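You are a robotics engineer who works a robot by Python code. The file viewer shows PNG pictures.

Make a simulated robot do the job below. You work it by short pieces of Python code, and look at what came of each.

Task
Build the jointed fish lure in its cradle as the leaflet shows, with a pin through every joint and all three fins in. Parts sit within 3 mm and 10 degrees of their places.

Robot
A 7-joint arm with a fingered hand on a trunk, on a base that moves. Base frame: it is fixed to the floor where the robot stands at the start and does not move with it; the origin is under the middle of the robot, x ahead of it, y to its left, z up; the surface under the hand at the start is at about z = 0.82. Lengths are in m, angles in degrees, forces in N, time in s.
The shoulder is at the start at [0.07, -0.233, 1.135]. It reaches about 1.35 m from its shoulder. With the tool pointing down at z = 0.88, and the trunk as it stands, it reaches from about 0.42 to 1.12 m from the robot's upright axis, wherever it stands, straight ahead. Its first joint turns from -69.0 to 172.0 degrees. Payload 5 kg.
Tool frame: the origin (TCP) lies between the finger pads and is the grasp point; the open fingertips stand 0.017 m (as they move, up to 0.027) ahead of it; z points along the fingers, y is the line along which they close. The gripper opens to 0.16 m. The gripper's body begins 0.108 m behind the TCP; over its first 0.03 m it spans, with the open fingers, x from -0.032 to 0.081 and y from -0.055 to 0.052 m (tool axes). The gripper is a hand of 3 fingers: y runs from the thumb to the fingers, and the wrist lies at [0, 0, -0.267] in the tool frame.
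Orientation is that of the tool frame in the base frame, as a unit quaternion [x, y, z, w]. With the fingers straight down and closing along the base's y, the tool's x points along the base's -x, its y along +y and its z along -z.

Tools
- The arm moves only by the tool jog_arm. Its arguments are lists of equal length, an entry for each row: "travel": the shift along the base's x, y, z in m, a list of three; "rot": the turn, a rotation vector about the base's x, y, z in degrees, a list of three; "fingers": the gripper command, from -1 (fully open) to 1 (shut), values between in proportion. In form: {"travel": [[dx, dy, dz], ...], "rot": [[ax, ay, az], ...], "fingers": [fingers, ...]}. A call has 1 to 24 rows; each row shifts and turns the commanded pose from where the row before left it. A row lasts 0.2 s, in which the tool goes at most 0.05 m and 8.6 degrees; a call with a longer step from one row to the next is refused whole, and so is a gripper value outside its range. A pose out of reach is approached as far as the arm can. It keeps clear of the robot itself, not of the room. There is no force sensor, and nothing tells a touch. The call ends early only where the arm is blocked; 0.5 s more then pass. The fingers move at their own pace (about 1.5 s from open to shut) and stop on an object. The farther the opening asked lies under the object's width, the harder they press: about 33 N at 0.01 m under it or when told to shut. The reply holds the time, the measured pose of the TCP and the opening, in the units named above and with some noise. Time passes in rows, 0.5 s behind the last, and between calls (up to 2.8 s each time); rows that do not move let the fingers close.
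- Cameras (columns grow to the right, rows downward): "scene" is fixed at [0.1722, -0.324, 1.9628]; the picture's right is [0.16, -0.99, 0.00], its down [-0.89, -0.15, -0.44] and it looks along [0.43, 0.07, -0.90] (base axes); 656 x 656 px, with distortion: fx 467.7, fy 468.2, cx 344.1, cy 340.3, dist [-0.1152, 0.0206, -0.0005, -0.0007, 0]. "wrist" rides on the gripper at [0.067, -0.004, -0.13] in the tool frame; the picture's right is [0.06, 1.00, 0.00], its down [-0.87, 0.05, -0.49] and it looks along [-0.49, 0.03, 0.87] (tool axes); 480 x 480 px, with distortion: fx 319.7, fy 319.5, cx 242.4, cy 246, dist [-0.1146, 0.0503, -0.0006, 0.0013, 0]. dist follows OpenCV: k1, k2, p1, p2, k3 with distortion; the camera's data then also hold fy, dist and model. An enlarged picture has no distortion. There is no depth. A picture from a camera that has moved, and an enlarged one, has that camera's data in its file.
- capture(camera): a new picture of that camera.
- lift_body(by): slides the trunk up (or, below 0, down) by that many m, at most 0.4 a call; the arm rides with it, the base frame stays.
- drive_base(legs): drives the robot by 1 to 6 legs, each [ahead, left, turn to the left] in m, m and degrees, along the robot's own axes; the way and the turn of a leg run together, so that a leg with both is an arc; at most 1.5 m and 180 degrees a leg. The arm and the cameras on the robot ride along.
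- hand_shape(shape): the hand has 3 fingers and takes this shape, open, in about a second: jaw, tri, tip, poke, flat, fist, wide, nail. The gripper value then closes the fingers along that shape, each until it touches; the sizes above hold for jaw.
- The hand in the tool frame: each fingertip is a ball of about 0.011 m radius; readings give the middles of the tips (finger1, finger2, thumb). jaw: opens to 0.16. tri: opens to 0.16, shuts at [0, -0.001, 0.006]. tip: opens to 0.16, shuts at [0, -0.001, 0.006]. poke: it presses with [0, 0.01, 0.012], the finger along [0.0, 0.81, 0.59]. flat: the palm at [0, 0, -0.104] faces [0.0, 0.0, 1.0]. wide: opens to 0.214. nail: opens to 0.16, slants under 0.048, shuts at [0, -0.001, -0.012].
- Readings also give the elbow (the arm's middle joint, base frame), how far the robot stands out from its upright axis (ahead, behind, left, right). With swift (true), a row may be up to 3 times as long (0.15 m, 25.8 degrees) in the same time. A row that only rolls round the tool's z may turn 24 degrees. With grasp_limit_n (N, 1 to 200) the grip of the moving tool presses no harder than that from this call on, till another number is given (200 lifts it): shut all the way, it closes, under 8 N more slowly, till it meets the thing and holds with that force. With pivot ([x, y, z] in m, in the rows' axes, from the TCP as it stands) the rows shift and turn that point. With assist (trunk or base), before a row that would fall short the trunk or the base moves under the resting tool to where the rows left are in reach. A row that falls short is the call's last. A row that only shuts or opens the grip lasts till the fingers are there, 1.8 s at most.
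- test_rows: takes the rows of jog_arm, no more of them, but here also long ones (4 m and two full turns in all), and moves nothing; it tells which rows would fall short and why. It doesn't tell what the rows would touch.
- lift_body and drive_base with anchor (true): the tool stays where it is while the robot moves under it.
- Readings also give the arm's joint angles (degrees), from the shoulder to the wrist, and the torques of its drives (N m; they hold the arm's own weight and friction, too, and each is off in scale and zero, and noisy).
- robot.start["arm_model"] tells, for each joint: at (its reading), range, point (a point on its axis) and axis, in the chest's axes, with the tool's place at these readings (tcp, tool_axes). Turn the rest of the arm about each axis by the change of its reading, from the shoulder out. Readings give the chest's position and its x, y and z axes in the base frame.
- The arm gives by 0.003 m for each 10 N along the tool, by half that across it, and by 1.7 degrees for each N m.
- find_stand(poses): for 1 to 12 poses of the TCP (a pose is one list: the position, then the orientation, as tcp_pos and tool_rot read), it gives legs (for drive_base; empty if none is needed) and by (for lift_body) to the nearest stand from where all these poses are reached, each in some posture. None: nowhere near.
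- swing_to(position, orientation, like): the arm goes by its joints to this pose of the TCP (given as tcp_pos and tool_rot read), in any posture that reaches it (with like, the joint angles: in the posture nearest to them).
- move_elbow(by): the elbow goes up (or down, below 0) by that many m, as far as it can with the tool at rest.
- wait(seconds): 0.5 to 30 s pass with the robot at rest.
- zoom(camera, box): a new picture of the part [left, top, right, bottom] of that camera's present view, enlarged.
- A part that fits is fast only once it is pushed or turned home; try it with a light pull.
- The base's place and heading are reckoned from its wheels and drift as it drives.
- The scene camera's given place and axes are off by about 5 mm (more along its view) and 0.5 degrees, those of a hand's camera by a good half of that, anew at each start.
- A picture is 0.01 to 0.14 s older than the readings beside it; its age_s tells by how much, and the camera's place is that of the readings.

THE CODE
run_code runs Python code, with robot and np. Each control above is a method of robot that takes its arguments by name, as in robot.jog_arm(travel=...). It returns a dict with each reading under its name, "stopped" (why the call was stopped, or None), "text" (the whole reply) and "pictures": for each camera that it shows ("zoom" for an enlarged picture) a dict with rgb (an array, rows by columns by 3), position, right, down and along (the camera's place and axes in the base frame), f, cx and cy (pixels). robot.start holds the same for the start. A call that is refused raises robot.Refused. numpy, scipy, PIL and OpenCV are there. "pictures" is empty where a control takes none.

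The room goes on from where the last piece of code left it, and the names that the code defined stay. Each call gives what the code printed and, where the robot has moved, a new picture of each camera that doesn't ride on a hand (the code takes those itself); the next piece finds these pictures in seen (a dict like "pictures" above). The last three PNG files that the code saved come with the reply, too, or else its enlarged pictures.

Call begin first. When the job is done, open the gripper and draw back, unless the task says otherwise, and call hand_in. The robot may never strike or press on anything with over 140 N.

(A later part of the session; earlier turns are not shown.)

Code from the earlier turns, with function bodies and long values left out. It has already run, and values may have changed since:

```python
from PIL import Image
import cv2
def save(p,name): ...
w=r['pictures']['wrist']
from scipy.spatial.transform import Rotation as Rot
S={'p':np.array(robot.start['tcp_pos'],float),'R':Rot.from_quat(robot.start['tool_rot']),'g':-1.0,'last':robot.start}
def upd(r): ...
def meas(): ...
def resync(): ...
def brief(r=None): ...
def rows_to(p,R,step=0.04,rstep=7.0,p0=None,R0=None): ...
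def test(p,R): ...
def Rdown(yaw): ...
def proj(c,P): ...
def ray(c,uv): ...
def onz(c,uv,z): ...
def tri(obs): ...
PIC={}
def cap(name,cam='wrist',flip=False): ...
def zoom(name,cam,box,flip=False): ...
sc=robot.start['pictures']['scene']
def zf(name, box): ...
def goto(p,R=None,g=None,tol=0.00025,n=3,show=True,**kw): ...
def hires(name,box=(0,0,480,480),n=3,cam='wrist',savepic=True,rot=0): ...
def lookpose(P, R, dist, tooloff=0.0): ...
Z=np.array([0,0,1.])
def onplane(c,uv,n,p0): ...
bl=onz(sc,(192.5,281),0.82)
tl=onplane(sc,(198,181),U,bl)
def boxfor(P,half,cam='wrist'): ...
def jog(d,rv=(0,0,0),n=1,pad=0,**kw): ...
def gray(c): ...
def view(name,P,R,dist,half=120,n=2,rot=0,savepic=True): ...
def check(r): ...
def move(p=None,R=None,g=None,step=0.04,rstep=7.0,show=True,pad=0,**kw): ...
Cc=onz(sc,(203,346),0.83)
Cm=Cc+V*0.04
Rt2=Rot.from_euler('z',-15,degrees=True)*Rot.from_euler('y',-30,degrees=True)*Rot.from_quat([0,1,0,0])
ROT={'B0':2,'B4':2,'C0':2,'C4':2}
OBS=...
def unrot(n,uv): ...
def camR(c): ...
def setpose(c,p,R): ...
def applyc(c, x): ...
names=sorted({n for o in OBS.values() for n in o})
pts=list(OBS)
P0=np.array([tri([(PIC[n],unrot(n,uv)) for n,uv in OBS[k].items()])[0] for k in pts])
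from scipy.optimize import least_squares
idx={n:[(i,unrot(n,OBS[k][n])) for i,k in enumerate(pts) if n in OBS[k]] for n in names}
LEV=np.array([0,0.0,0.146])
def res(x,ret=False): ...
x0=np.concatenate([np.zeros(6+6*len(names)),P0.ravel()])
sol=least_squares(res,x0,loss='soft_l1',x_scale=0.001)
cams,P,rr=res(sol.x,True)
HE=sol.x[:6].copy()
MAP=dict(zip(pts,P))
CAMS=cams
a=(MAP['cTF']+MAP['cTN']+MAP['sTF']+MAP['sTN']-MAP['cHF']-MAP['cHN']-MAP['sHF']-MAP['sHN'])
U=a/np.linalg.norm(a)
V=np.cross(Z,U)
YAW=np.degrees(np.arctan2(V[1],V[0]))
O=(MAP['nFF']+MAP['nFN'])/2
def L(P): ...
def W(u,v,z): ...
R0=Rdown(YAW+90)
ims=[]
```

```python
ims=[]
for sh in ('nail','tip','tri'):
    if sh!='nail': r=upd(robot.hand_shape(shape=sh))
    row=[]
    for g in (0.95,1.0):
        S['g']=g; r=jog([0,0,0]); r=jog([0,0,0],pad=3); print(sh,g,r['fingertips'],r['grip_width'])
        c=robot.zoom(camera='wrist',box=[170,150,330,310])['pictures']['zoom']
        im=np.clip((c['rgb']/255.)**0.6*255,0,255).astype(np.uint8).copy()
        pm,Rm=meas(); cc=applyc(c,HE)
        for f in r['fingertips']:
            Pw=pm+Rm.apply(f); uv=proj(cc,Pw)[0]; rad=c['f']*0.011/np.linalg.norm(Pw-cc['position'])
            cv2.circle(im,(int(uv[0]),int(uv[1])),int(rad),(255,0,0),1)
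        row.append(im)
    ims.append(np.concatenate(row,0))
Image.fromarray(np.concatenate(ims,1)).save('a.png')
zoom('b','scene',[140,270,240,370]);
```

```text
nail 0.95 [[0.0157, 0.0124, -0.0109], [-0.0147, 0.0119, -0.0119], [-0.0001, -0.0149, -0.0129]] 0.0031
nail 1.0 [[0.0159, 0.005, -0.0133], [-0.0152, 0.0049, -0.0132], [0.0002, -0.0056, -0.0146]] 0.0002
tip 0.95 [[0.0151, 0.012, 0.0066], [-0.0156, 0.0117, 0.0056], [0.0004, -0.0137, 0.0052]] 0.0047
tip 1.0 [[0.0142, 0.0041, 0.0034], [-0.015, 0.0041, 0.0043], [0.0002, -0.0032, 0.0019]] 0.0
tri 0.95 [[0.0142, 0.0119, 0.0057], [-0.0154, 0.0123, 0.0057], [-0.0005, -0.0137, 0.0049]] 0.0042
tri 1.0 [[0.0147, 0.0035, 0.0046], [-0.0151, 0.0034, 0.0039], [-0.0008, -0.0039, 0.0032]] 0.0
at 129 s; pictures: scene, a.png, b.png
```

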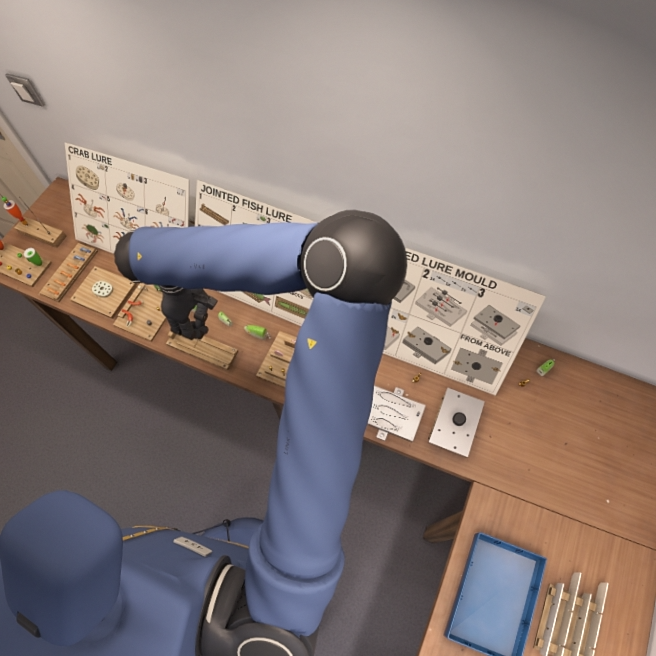

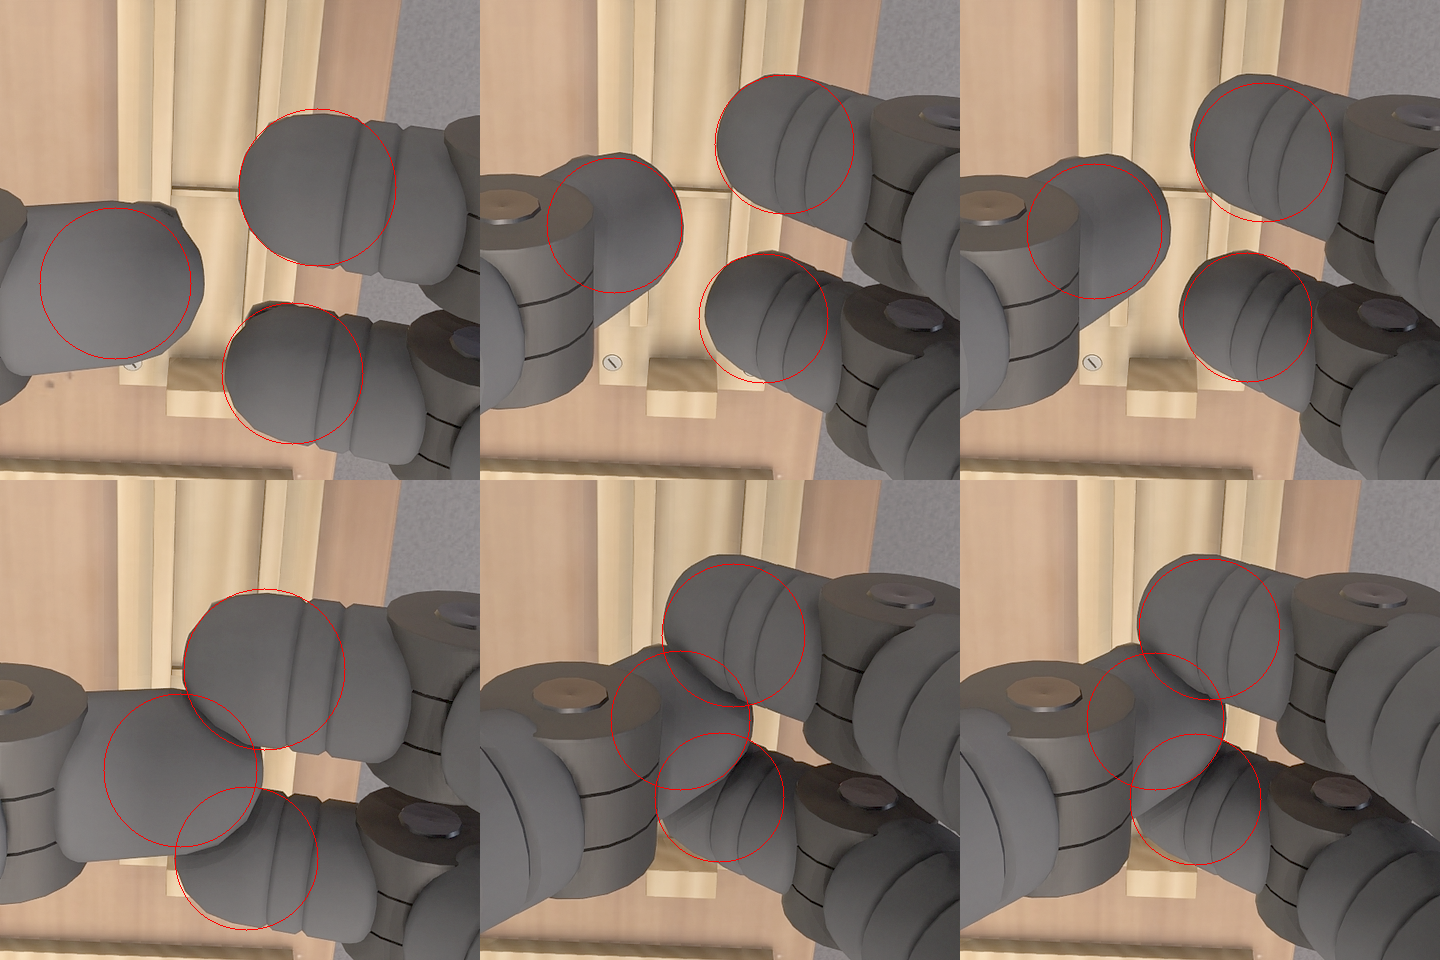

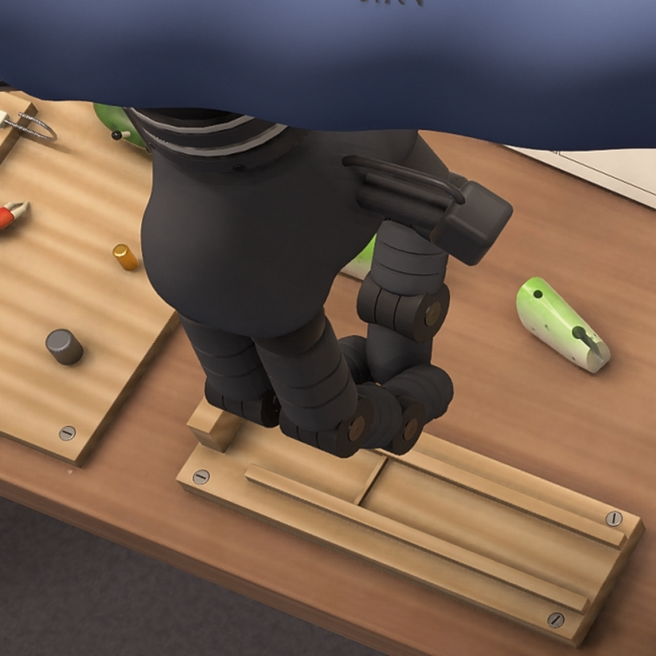

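```python
from scipy.ndimage import map_coordinates, gaussian_filter
def rect(c,P,half=8.0,res=0.1,a=None,b=None):
    a=U if a is None else a; b=V if b is None else b
    n=int(round(2*half/res))+1; s=np.linspace(-half,half,n)/1e3
    G=np.array(P)[None,None]+s[None,:,None]*a+s[::-1][:,None,None]*b
    uv=proj(c,G.reshape(-1,3)).reshape(n,n,2).astype(np.float32)
    return cv2.remap(c['rgb'],uv[...,0],uv[...,1],cv2.INTER_CUBIC)
SCR=['sHF','sHN','sTF','sTN','bN','bF']
rows=[]
for n in ['C0','C1','C2','C3','B0','B1','B2','B3']:
    ks=SCR[:4] if n[0]=='C' else SCR[2:]
    rows.append(np.concatenate([rect(CAMS[n],MAP[k],6,0.08) for k in ks],0))
Image.fromarray(np.concatenate(rows,1)).save('a.png')
r=upd(robot.hand_shape(shape='jaw')); S['g']=-1
```

```text
at 132 s; pictures: scene, a.png
```

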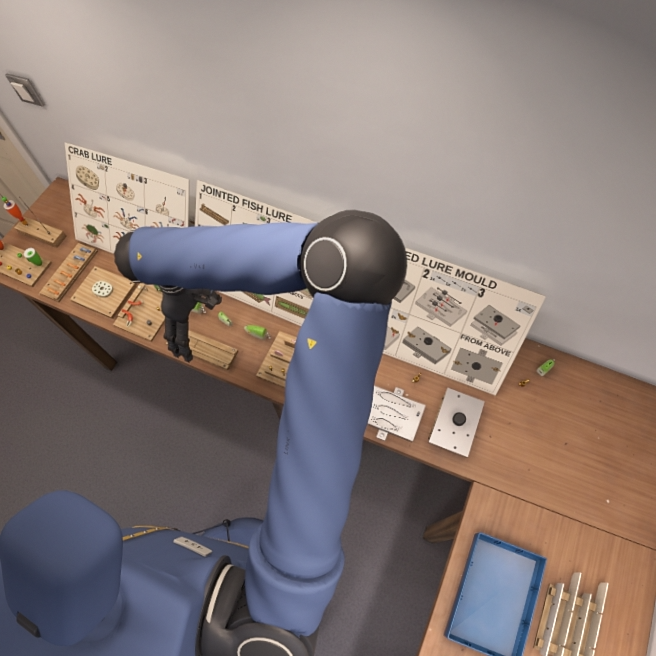

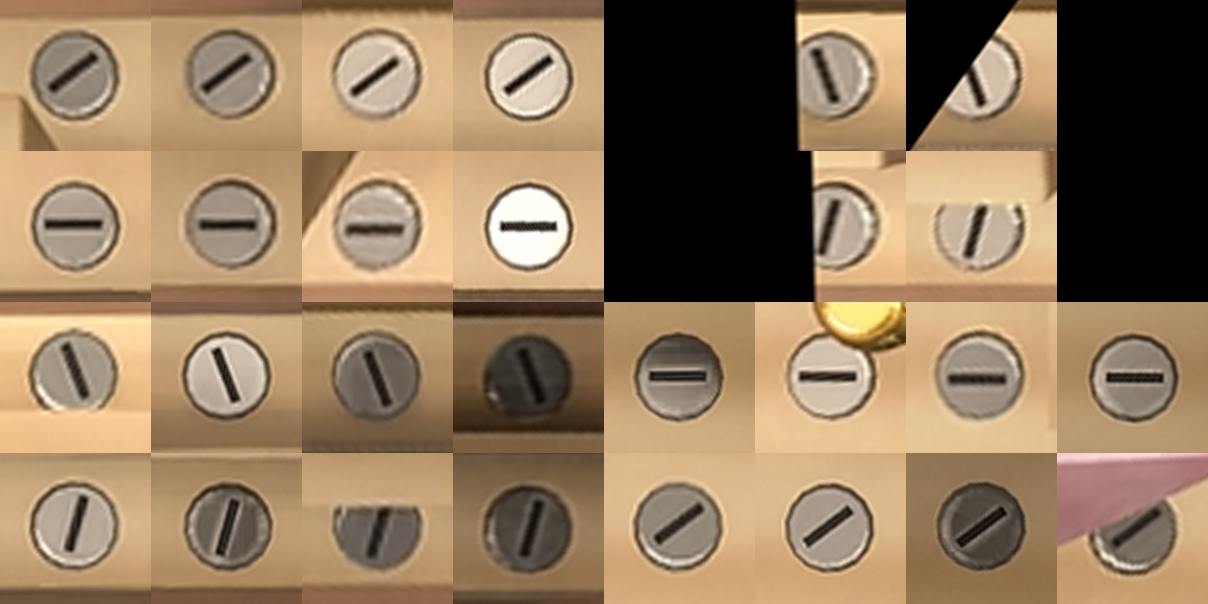

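```python
def hp(im):
    Lg=np.log(cv2.cvtColor(im,cv2.COLOR_RGB2GRAY).astype(np.float32)+15); return gaussian_filter(Lg,1.0)-gaussian_filter(Lg,5)
TPL={}
good={'sHF':['C1','C2','C3'],'sHN':['C0','C1','C3'],'sTF':['C1','C2'],'sTN':['C0','C1','C3'],'bN':['B0','B2','B3'],'bF':['B0','B1','B2']}
for k,ns in good.items():
    TPL[k]=np.mean([hp(rect(CAMS[n],MAP[k],8))[42:-42,42:-42] for n in ns],0).astype(np.float32)
def findlm(c,k,thr=0.55,half=8.0):
    uv=proj(c,MAP[k])[0]; H,Wd=c['rgb'].shape[:2]
    if (MAP[k]-c['position'])@c['along']<0.03 or not(5<uv[0]<Wd-5 and 5<uv[1]<H-5): return None
    I=hp(rect(c,MAP[k],half)); m=cv2.matchTemplate(I,TPL[k],cv2.TM_CCOEFF_NORMED)
    j,i=np.unravel_index(m.argmax(),m.shape)
    if m[j,i]<thr or j in (0,m.shape[0]-1) or i in (0,m.shape[1]-1): return None
    di=0.5*(m[j,i-1]-m[j,i+1])/(m[j,i-1]-2*m[j,i]+m[j,i+1]); dj=0.5*(m[j-1,i]-m[j+1,i])/(m[j-1,i]-2*m[j,i]+m[j+1,i])
    h=(m.shape[0]-1)/2
    return proj(c,MAP[k]+((i+di-h)*U-(j+dj-h)*V)*1e-4)[0],float(m[j,i])
CAM_IN_TOOL=None
def tool_from_cam(c):
    Rc=camR(c); Rt=Rc*CT[1].inv(); return np.array(c['position'])-Rt.apply(CT[0]),Rt
_p=[];_R=[]
for n in names:
    pm,Rm=PIC[n]['tcp']; c=applyc(PIC[n],HE); _p.append(Rm.inv().apply(c['position']-pm)); _R.append(Rm.inv()*camR(c))
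CT=(np.mean(_p,0),Rot.concatenate(_R).mean()); print(CT[0],np.std(_p,0))
CUR={'d':np.zeros(6)}
def fix(c): return applyc(applyc(c,HE),CUR['d'])
def locate(extra=(),show=True,n=2):
    c=hires('_full',(0,0,480,480),n,savepic=False); c0=applyc(c,HE)
    ob=[(k,findlm(c0,k)) for k in TPL]; ob=[(k,o) for k,o in ob if o is not None]
    def f(d):
        cc=applyc(c0,d); out=[(d[:3]+np.cross(d[3:],LEV))/0.0007,d[3:]/0.002]
        for k,(uv,s) in ob: out.append((proj(cc,MAP[k])[0]-uv)/c['f']/0.0004)
        return np.concatenate(out)
    s=least_squares(f,np.zeros(6),x_scale=0.001,loss='soft_l1'); CUR['d']=s.x
    cc=applyc(c0,s.x); p,R=tool_from_cam(cc); CUR['p']=p; CUR['R']=R; CUR['full']=cc
    cov=np.linalg.inv(s.jac.T@s.jac)
    if show: print('loc',L(p).round(2),'read',L(meas()[0]).round(1),'cmd',L(S['p']).round(1),'rot',((R*R0.inv()).as_rotvec(degrees=True)@np.stack([U,V,Z],1)).round(2),[(k,round(o[1],2)) for k,o in ob],'res',np.abs(s.fun[6:]).max().round(1) if ob else None)
    return p,R
locate();
def ortho(c,P,a,b,ha,hb,res=0.1,grid=10,lab=None):
    sa=np.arange(-ha,ha,res); sb=np.arange(hb,-hb,-res)
    G=np.array(P)[None,None]+(sa[None,:,None]*a+sb[:,None,None]*b)/1e3
    uv=proj(c,G.reshape(-1,3)).reshape(len(sb),len(sa),2).astype(np.float32)
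    im=cv2.remap(c['rgb'],uv[...,0],uv[...,1],cv2.INTER_CUBIC).copy()
    la,lb=lab if lab is not None else ((np.array(P)-O)@a*1e3,(np.array(P)-O)@b*1e3)
    if grid:
        ov=im.copy()
        for x in np.arange(np.ceil((la-ha)/grid)*grid,la+ha,grid):
            px=int(round((x-la+ha)/res)); cv2.line(ov,(px,0),(px,im.shape[0]),(0,0,255),1); cv2.putText(im,'%g'%x,(px+2,12),0,0.4,(0,0,160),1); cv2.putText(ov,'%g'%x,(px+2,12),0,0.4,(0,0,160),1)
        for y in np.arange(np.ceil((lb-hb)/grid)*grid,lb+hb,grid):
            py=int(round((lb+hb-y)/res)); cv2.line(ov,(0,py),(im.shape[1],py),(0,0,255),1); cv2.putText(im,'%g'%y,(2,py-2),0,0.4,(0,0,160),1); cv2.putText(ov,'%g'%y,(2,py-2),0,0.4,(0,0,160),1)
        im=cv2.addWeighted(im,0.6,ov,0.4,0)
    return im
def show(name,*ims,axis=1):
    m=max(i.shape[1-axis] for i in ims)
    ims=[np.pad(i,((0,m-i.shape[0]),(0,0),(0,0)) if axis==1 else ((0,0),(0,m-i.shape[1]),(0,0))) for i in ims]
    Image.fromarray(np.concatenate(ims,axis)).save(name+'.png')
show('a',ortho(CAMS['C4'],W(15,98.1,12),U,Z,40,32),ortho(CAMS['B4'],W(215,95.3,12),U,Z,35,32))
show('b',ortho(CAMS['C2'],W(10,98,33.5),U,V,35,25),ortho(CAMS['B1'],W(215,95.3,34),U,V,35,25))
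```

```text
[ 0.0656 -0.0038 -0.1293] [0.0012 0.0007 0.001 ]
loc [121.22  -0.3  148.97] read [120.   -0.1 148.2] cmd [120.  -0. 150.] rot [-0.24  0.2  -0.44] [('sHF', 0.81), ('sHN', 0.84), ('sTF', 0.91), ('sTN', 0.81)] res 0.4
at 132 s; pictures: a.png, b.png
```

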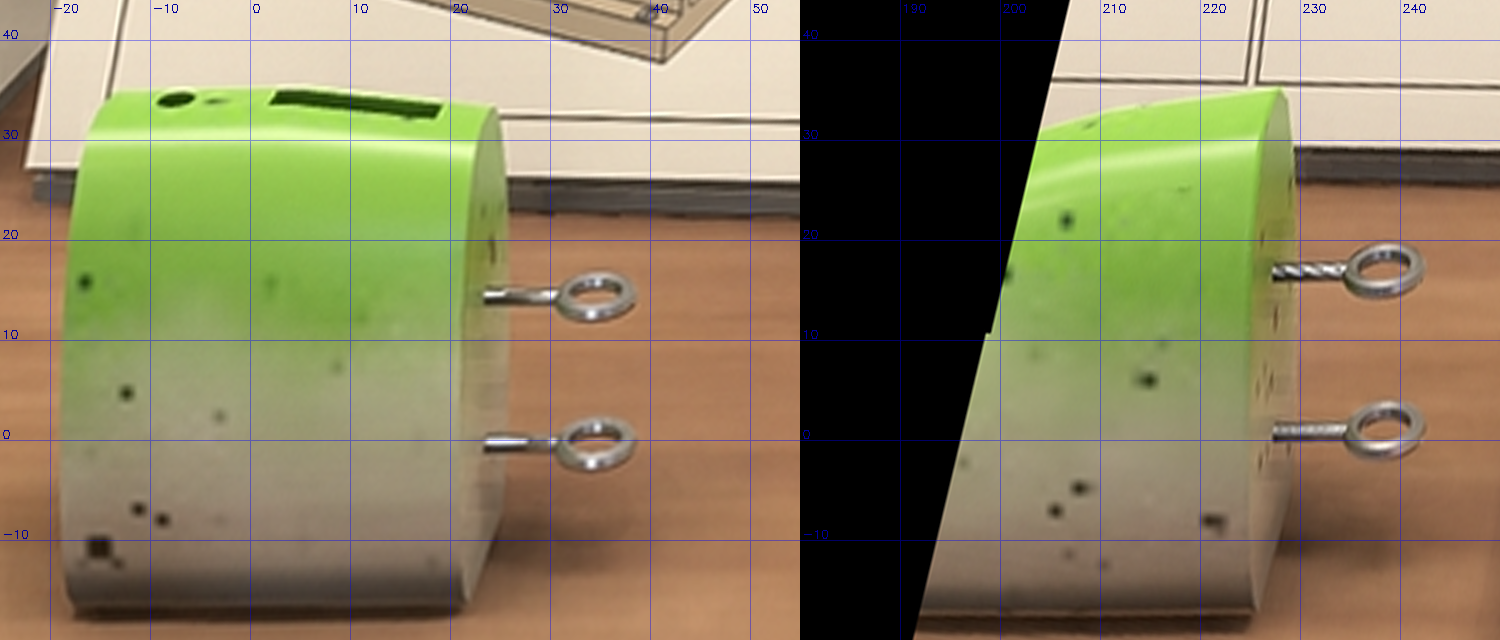

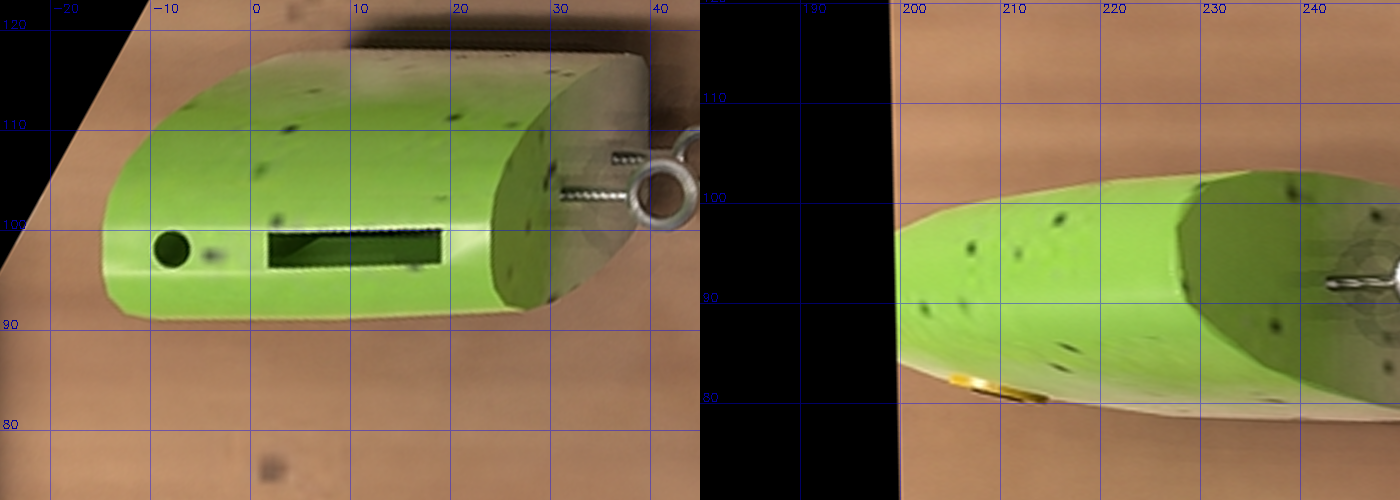

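```python
B=np.stack([U,V,Z],1)
def gw(mm): return 1-2*mm/160.
def Ry(yaw=0,pitch=0,roll=0): # tool orientation: R0 turned by roll about U, pitch about V, yaw about Z
    return Rot.from_rotvec(Z*yaw,degrees=True)*Rot.from_rotvec(V*pitch,degrees=True)*Rot.from_rotvec(U*roll,degrees=True)*R0
OFF={'p':np.zeros(3),'R':Rot.identity()}   # commanded = OFF applied to true
def learn(a=1.0):
    OFF['p']=OFF['p']+a*((S['p']-CUR['p'])-OFF['p'])
    dR=(S['R']*CUR['R'].inv())*OFF['R'].inv(); OFF['R']=Rot.from_rotvec(a*dR.as_rotvec())*OFF['R']
def go(pl,R=None,g=None,**kw):
    R=OFF.get('Rt',R0) if R is None else R; OFF['Rt']=R; OFF['pt']=np.array(pl,float)
    kw.setdefault('show',False); kw.setdefault('pad',1)
    return move(W(*pl)+OFF['p'],OFF['R']*R,g,**kw)
def grip(g,**kw):
    S['g']=g; r=jog([0,0,0],**kw); r=jog([0,0,0],pad=2); print('w',r['grip_width'],np.round(np.array(r['fingertips'])*1e3,1).tolist()); return r
def wz(name,P,half=60,savepic=True):
    uv=proj(CUR['full'] if 'dist' in CUR['full'] else setpose(WC,CUR['full']['position'],camR(CUR['full'])),P)[0]; uv=np.clip(uv,half,480-half)
    c=robot.zoom(camera='wrist',box=[int(round(x)) for x in (uv[0]-half,uv[1]-half,uv[0]+half,uv[1]+half)])['pictures']['zoom']; c=fix(c); PIC[name]=c
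    if savepic: save(c,name+'.png')
    return c
WC={k:v for k,v in w.items() if k!='rgb'}
def sz(name,P,half=55,savepic=True):
    uv=proj(sc,P)[0]
    c=robot.zoom(camera='scene',box=[int(round(x)) for x in (uv[0]-half,uv[1]-half,uv[0]+half,uv[1]+half)])['pictures']['zoom']; PIC[name]=c
    if savepic: save(c,name+'.png')
    return c
learn()
grip(gw(50))
go((207.2,95.06,75),Ry(1.05)); locate(); learn(); save(CUR['full'],'a.png')
```

```text
w 0.0496 [[15.0, 35.2, 5.3], [-14.4, 35.2, 6.3], [-0.2, -37.0, 4.8]]
loc [206.41  96.15  75.87] read [206.3  96.3  74.5] cmd [206.   95.4  76. ] rot [ 0.13 -0.14  0.76] [('sHF', 0.77), ('sHN', 0.76), ('sTF', 0.77), ('bN', 0.87)] res 2.1
at 137 s; pictures: scene, a.png
```

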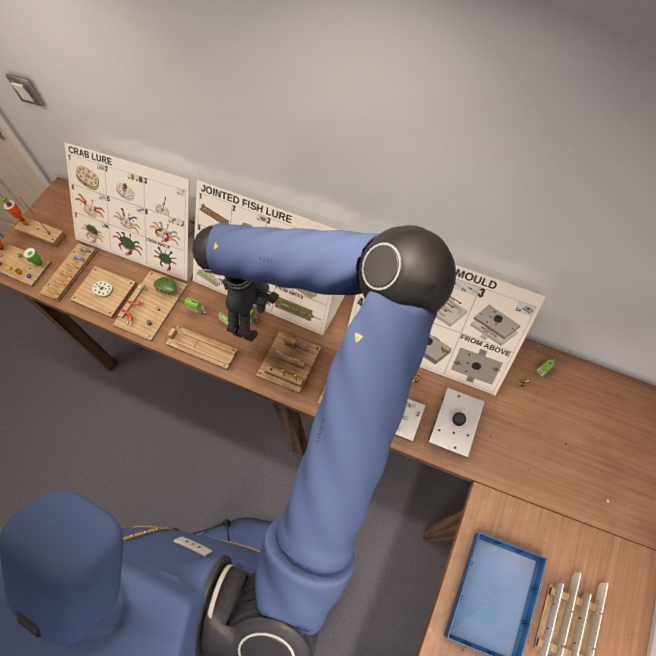

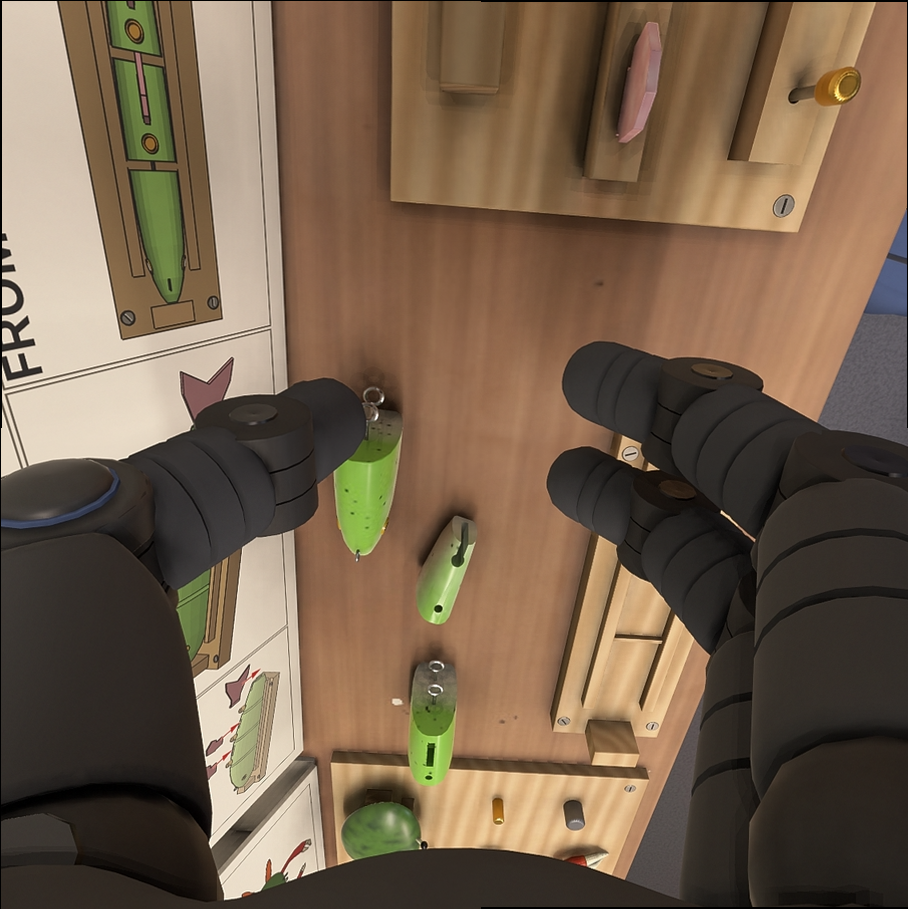

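```python
c=CUR['full']
print(L(onz(c,(373,397),MAP['heL'][2])),L(onz(c,(371,412),MAP['heU'][2])),L(onz(c,(357.5,556),MAP['hring'][2])))
print(L(onz(c,(438,608),MAP['s4hole'][2])),L(onz(c,(429,777),MAP['s2hole'][2])))
print(S['last']['text'])
sz('a',W(150,90,10),70)
r=upd(robot.wait(seconds=2)); locate(); wz('b',W(190,120,10),70);
```

```text
[184.2906 130.0656   0.8858] [185.1839 128.5083  16.8786] [120.6535 134.1285  19.706 ]
[94.8192 99.31   20.1508] [-6.6396 98.065  33.9233]
clock: 137.0
tcp_pos: [0.7014, -0.0035, 0.9057]
tool_rot: [-0.63, 0.777, -0.002, 0.0]
grip_width: 0.0497
shape: jaw
fingertips: [[0.015, 0.0352, 0.0053], [-0.0144, 0.0352, 0.0063], [-0.0002, -0.037, 0.0048]]
joint angles: [130.0, 14.1, -128.1, 109.9, -52.6, 27.4, 13.8]
joint torques: [48.33, 0.89, 12.19, -9.41, -0.14, 0.07, -0.23]
elbow: [0.5062, -0.3403, 1.4695]
joints allow a turn about the tool's z of: [160.0, -190.0]
trunk travel left (down, up): [-0.525, 0.415]
robot x, y, heading: [0.0003, 0.0018, 0.1]
stands out: [0.787, 0.28, 0.28, 0.432]
chest position: [0.005, -0.0024, 1.135]
chest axes: [[1.0, 0.0, -0.0045], [0.0, 1.0, 0.0023], [0.0045, -0.0023, 1.0]]
loc [206.46  96.22  75.81] read [206.3  96.4  74.5] cmd [206.   95.4  76. ] rot [ 0.14 -0.14  0.75] [('sHF', 0.78), ('sHN', 0.76), ('sTF', 0.76), ('bN', 0.87)] res 2.1
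at 139 s; pictures: scene, a.png, b.png
```

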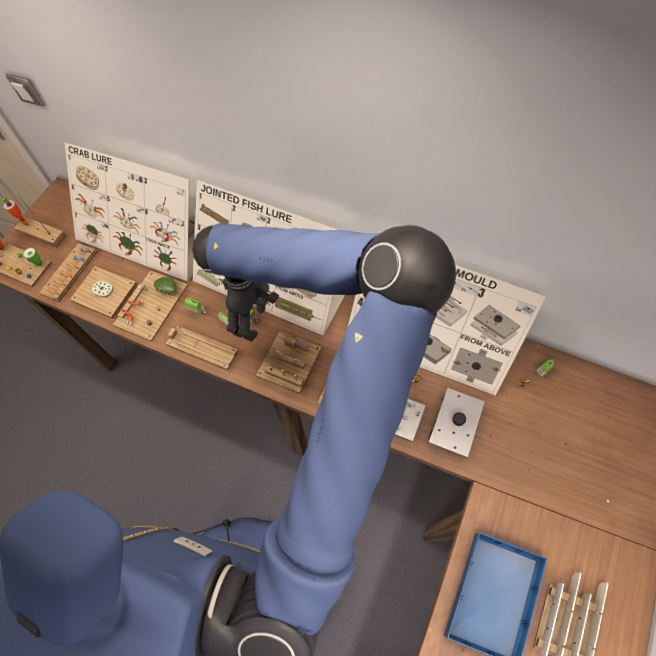

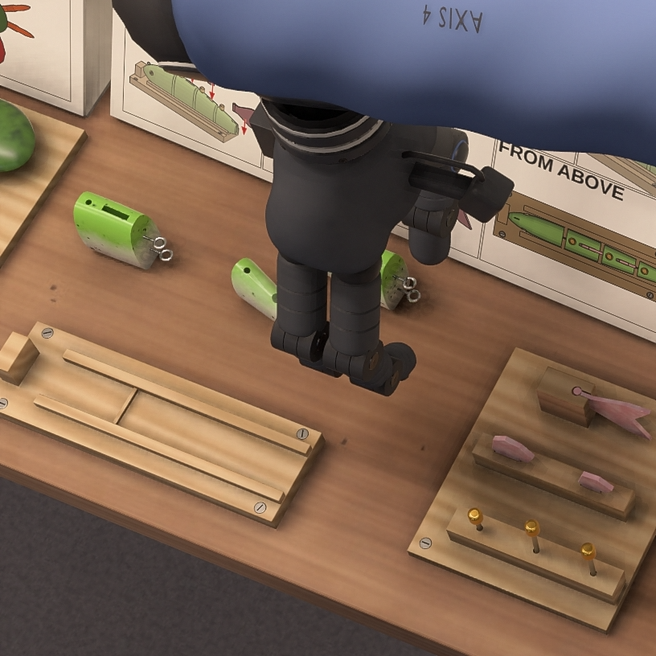

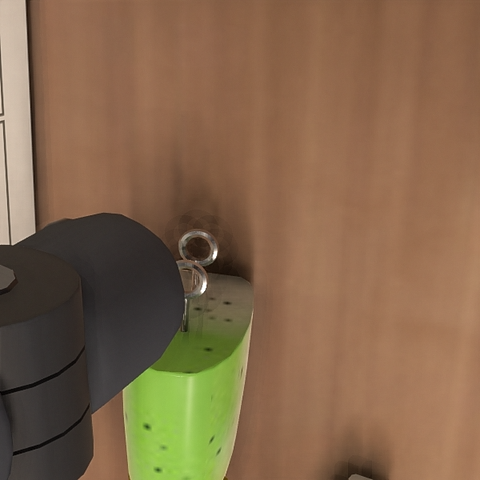

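```python
c=CUR['full']
def intool(P): return CUR['R'].inv().apply(np.array(P)-CUR['p'])*1e3
xt=CUR['R'].apply([1,0,0])
for nme,uv,x in (('distal joint',(253,413),0.012),('distal outer',(193,425),0.012),('mid joint',(45,492),0.016),('mid inner',(128,470),0.016),('f distal',(712,372),0.027),('f mid',(885,462),0.03)):
    print(nme,intool(onplane(c,uv,xt,CUR['p']+xt*x)).round(1))
for uv in ((272,20),(283,300),(296,600),(302,750)): print('leaf bottom',L(onz(c,uv,O[2]-0.0118+0.003)).round(1))
for uv in ((276,20),(287,300),(299,600)): print('leaf foot',L(onz(c,uv,O[2]-0.0118)).round(1))
print(L(bl),L(tl))
go((190,125,80),Ry(-4)); locate(); learn(); c=wz('b',W(150,130,15),70); save(CUR['full'],'a.png')
```

```text
distal joint [ 12.  -46.7 -16.5]
distal outer [ 12.  -56.7 -23.9]
mid joint [ 16.  -64.6 -56.8]
mid inner [ 16.  -56.  -49.3]
f distal [ 27.   50.8 -15.8]
f mid [ 30.   58.  -59.1]
leaf bottom [300.6 161.3  -8.8]
leaf bottom [216.9 165.   -8.8]
leaf bottom [ 67.  170.9  -8.8]
leaf bottom [-55.  176.   -8.8]
leaf foot [301.1 161.  -11.8]
leaf foot [216.2 164.4 -11.8]
leaf foot [ 64.3 170.3 -11.8]
[-62.2588 179.8347 -11.1972] [-56.1016 336.6718 244.5464]
loc [191.18 123.99  81.09] read [190.  124.2  81.4] cmd [189.6 124.2  80.2] rot [ 0.26 -0.03 -3.94] [('sHF', 0.83), ('sTN', 0.71), ('bN', 0.81)] res 0.9
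at 140 s; pictures: scene, b.png, a.png
```

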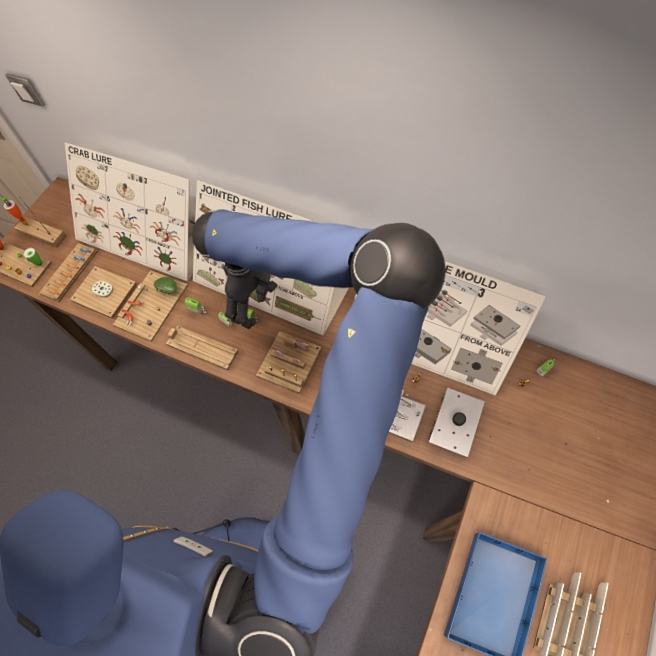

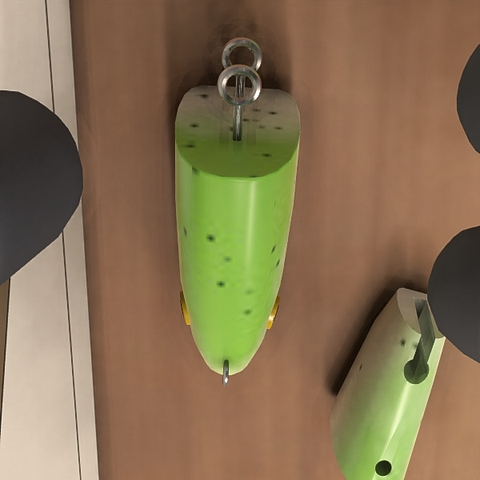

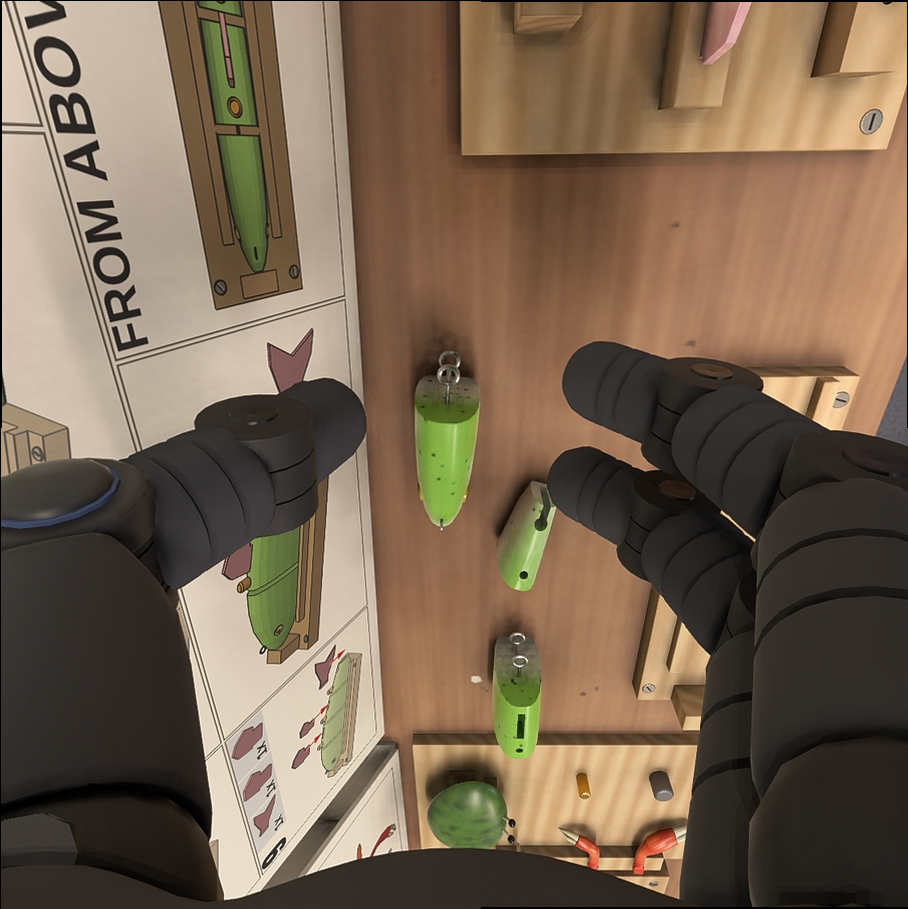

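```python
c=PIC['b']
eL=L(onz(c,(242,57),MAP['heL'][2])); eU=L(onz(c,(239.5,85),MAP['heU'][2])); rg=L(onz(c,(226,373),MAP['hring'][2])); print(eL,eU,rg)
e=(eL+eU)/2; d=(e-rg)[:2]; yawh=np.degrees(np.arctan2(d[1],d[0])); d/=np.linalg.norm(d); print(yawh)
gh=e[:2]-d*31.2; print(gh)
grip(gw(34))
go((gh[0],gh[1],55),Ry(yawh)); locate(); learn(); c=wz('b',W(gh[0],gh[1],15),100); save(CUR['full'],'a.png')
```

```text
[184.5464 129.7684   0.8858] [184.5748 129.8091  16.8786] [120.1899 134.0368  19.706 ]
-3.775640203632467
[153.4283 131.8433]
w 0.0342 [[14.8, 26.7, 5.7], [-15.4, 27.4, 6.1], [0.0, -29.3, 4.9]]
loc [152.97 132.81  54.  ] read [152.2 133.4  52.8] cmd [151.8 132.1  54.1] rot [ 0.02  0.09 -3.27] [('sTF', 0.87)] res 0.1
at 143 s; pictures: scene, b.png, a.png
```

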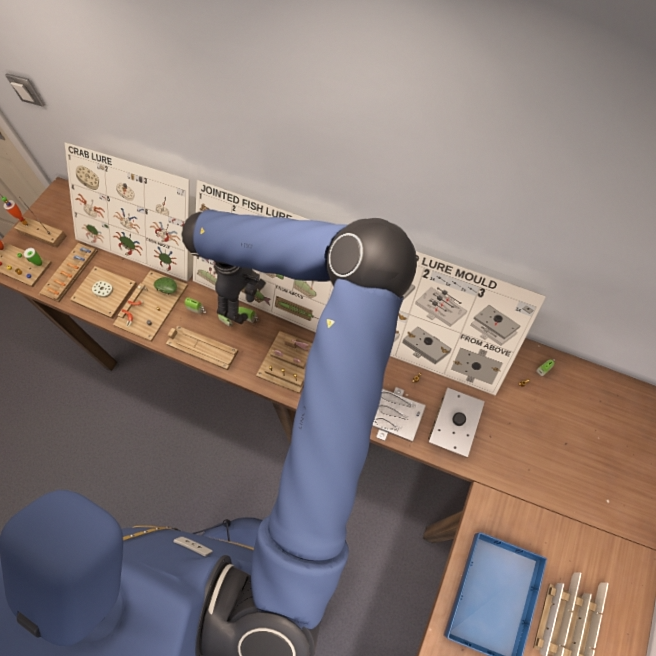

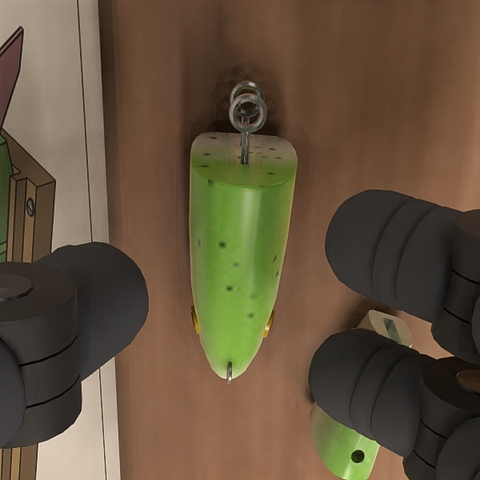

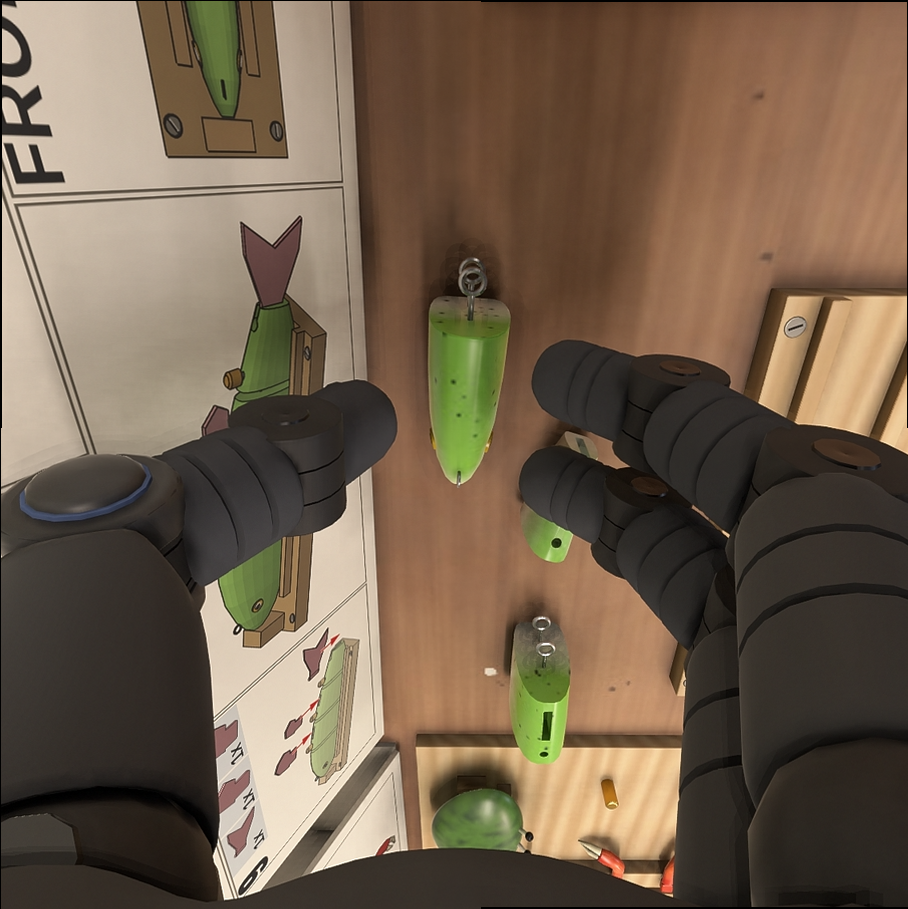

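```python
go((gh[0],gh[1]-1,17.2),Ry(yawh),step=0.008); locate(); c=wz('b',W(gh[0],gh[1],15),100); sz('a',W(gh[0],gh[1],10),55);
```

```text
loc [152.88 130.51  16.07] read [153.  130.5  16.6] cmd [152.3 130.1  17.3] rot [-0.03 -0.02 -3.8 ] [('sTF', 0.82)] res 0.1
at 144 s; pictures: scene, b.png, a.png
```

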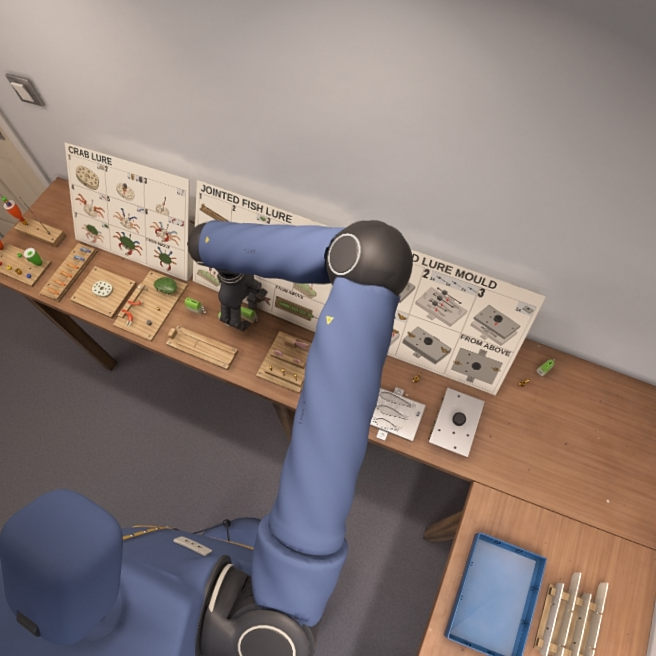

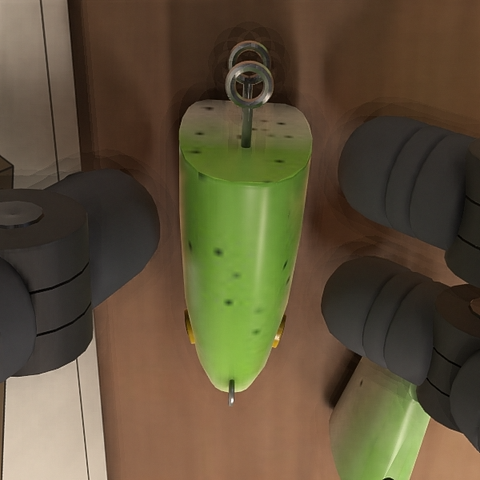

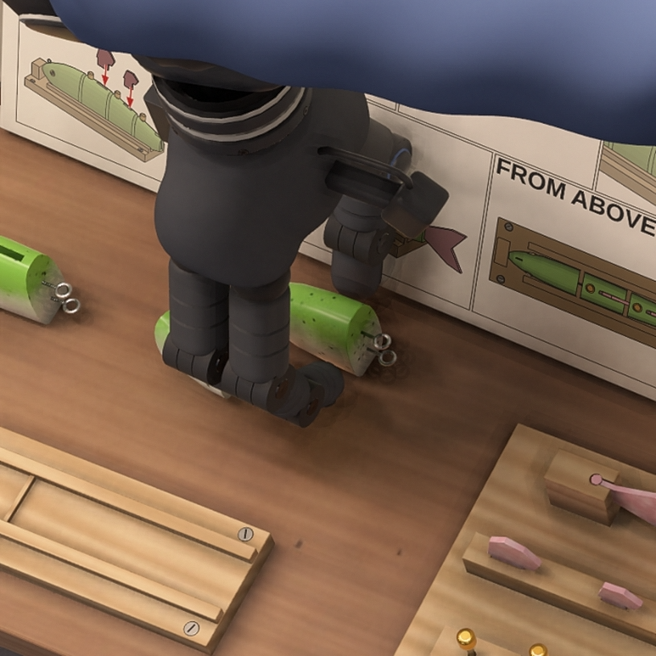

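```python
PIC['h_pre']=PIC['b']
BX=None
grip(1.0,grasp_limit_n=7); locate(); c=wz('b',W(gh[0],gh[1],15),100)
c0=PIC['h_pre']
print(L(onz(c0,(249.5,84.5),MAP['heU'][2])),L(onz(c0,(232,393),MAP['hring'][2])))
```

```text
w 0.0197 [[15.5, 22.4, 5.8], [-15.1, 21.2, 5.8], [0.3, -21.2, 5.2]]
loc [152.81 130.49  16.09] read [152.9 130.5  16.7] cmd [152.3 130.1  17.3] rot [-0.    0.02 -3.79] [('sTF', 0.81)] res 0.1
[184.6044 129.9867  16.8786] [120.326 133.995  19.706]
at 146 s; pictures: scene, b.png
```

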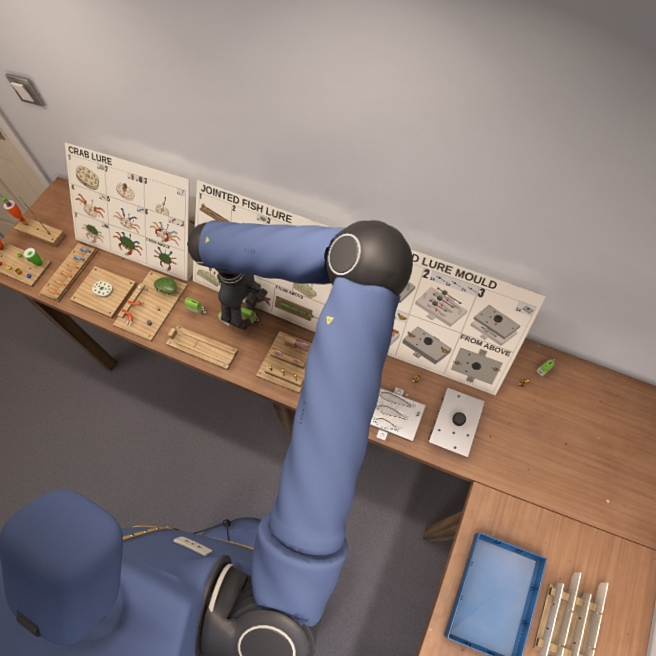

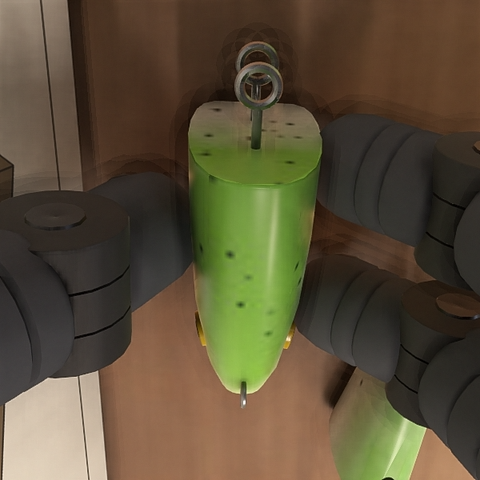

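```python
c=PIC['b']
HP={k:intool(onz(c,uv,MAP[k][2])) for k,uv in dict(heU=(259,85.5),heL=(258,63),hring=(243.5,395)).items()}
print(HP, {k:L(CUR['p']+CUR['R'].apply(v/1e3)).round(2) for k,v in HP.items()})
zgrasp=L(CUR['p'])[2]+11.8; print('tcp above bottom',zgrasp)
def held(pts): return {k:CUR['p']+CUR['R'].apply(v/1e3) for k,v in pts.items()}
def mark(c,Ps,col=(255,0,0),scale=1):
    im=c['rgb'].copy()
    if scale!=1: im=cv2.resize(im,None,fx=scale,fy=scale,interpolation=cv2.INTER_CUBIC)
    for P in Ps:
        uv=(proj(c,P)[0]+0.5)*scale-0.5; cv2.drawMarker(im,(int(round(uv[0])),int(round(uv[1]))),col,cv2.MARKER_CROSS,9,1)
    return im
go((gh[0],gh[1]-2,30),step=0.005); go((gh[0],gh[1]-8,75),step=0.015); locate()
c=wz('b',CUR['p'],100,savepic=False); show('b',mark(c,held(HP).values()))
```

```text
{'heU': array([31.6163,  0.062 , -0.7958]), 'heL': array([31.6518,  0.0578, 15.1969]), 'hring': array([-33.1221,   1.1317,  -3.6058])} {'heU': array([184.35, 128.34,  16.88]), 'heL': array([184.39, 128.34,   0.89]), 'hring': array([119.69, 131.55,  19.71])}
tcp above bottom 27.891218924465967
loc [152.78 123.02  74.26] read [152.6 124.   73.4] cmd [152.3 123.1  75.1] rot [-0.    0.02 -3.81] [('sHF', 0.67), ('sTF', 0.91), ('sTN', 0.73)] res 0.9
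at 148 s; pictures: scene, b.png
```

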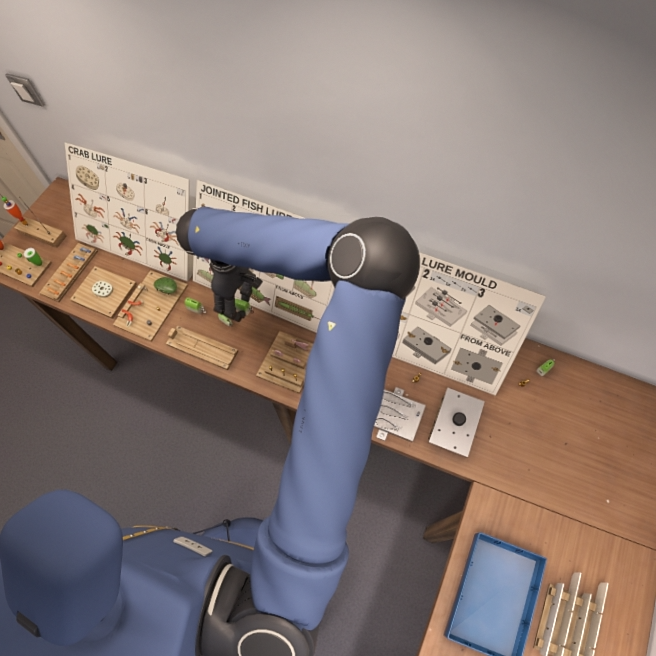

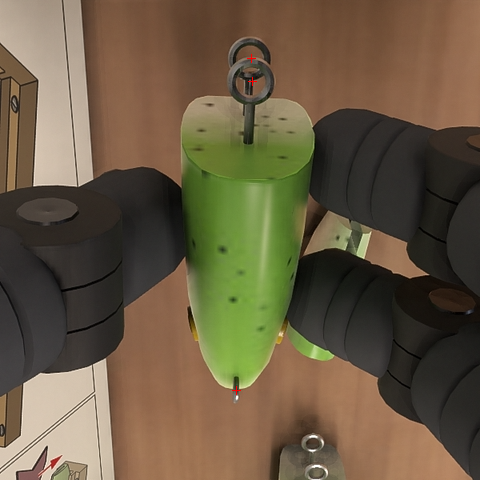

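```python
learn()
go((110,0,80),Ry(-0.95)); locate(); learn()
go((60,0,62),Ry(-0.95)); locate(); print({k:L(v).round(2) for k,v in held(HP).items()})
LM=[MAP[k] for k in MAP if k[0] in 'cnr' or k in SCR or k.startswith('sp')]
show('a',mark(CUR['full'],LM))
```

```text
loc [110.44   0.61  79.11] read [109.5   0.5  79.4] cmd [109.5   0.1  80.8] rot [-0.22 -0.04 -1.33] [('sHF', 0.86), ('sHN', 0.88), ('sTF', 0.93), ('sTN', 0.75)] res 0.6
loc [60.37 -0.66 62.47] read [59.7 -2.1 63. ] cmd [59.1 -0.5 63.7] rot [-0.07  0.19 -0.72] [('sHF', 0.92)] res 0.1
{'heU': array([91.99, -1.12, 63.16]), 'heL': array([91.97, -1.14, 47.17]), 'hring': array([27.25, -1.38, 66.19])}
at 151 s; pictures: scene, a.png
```

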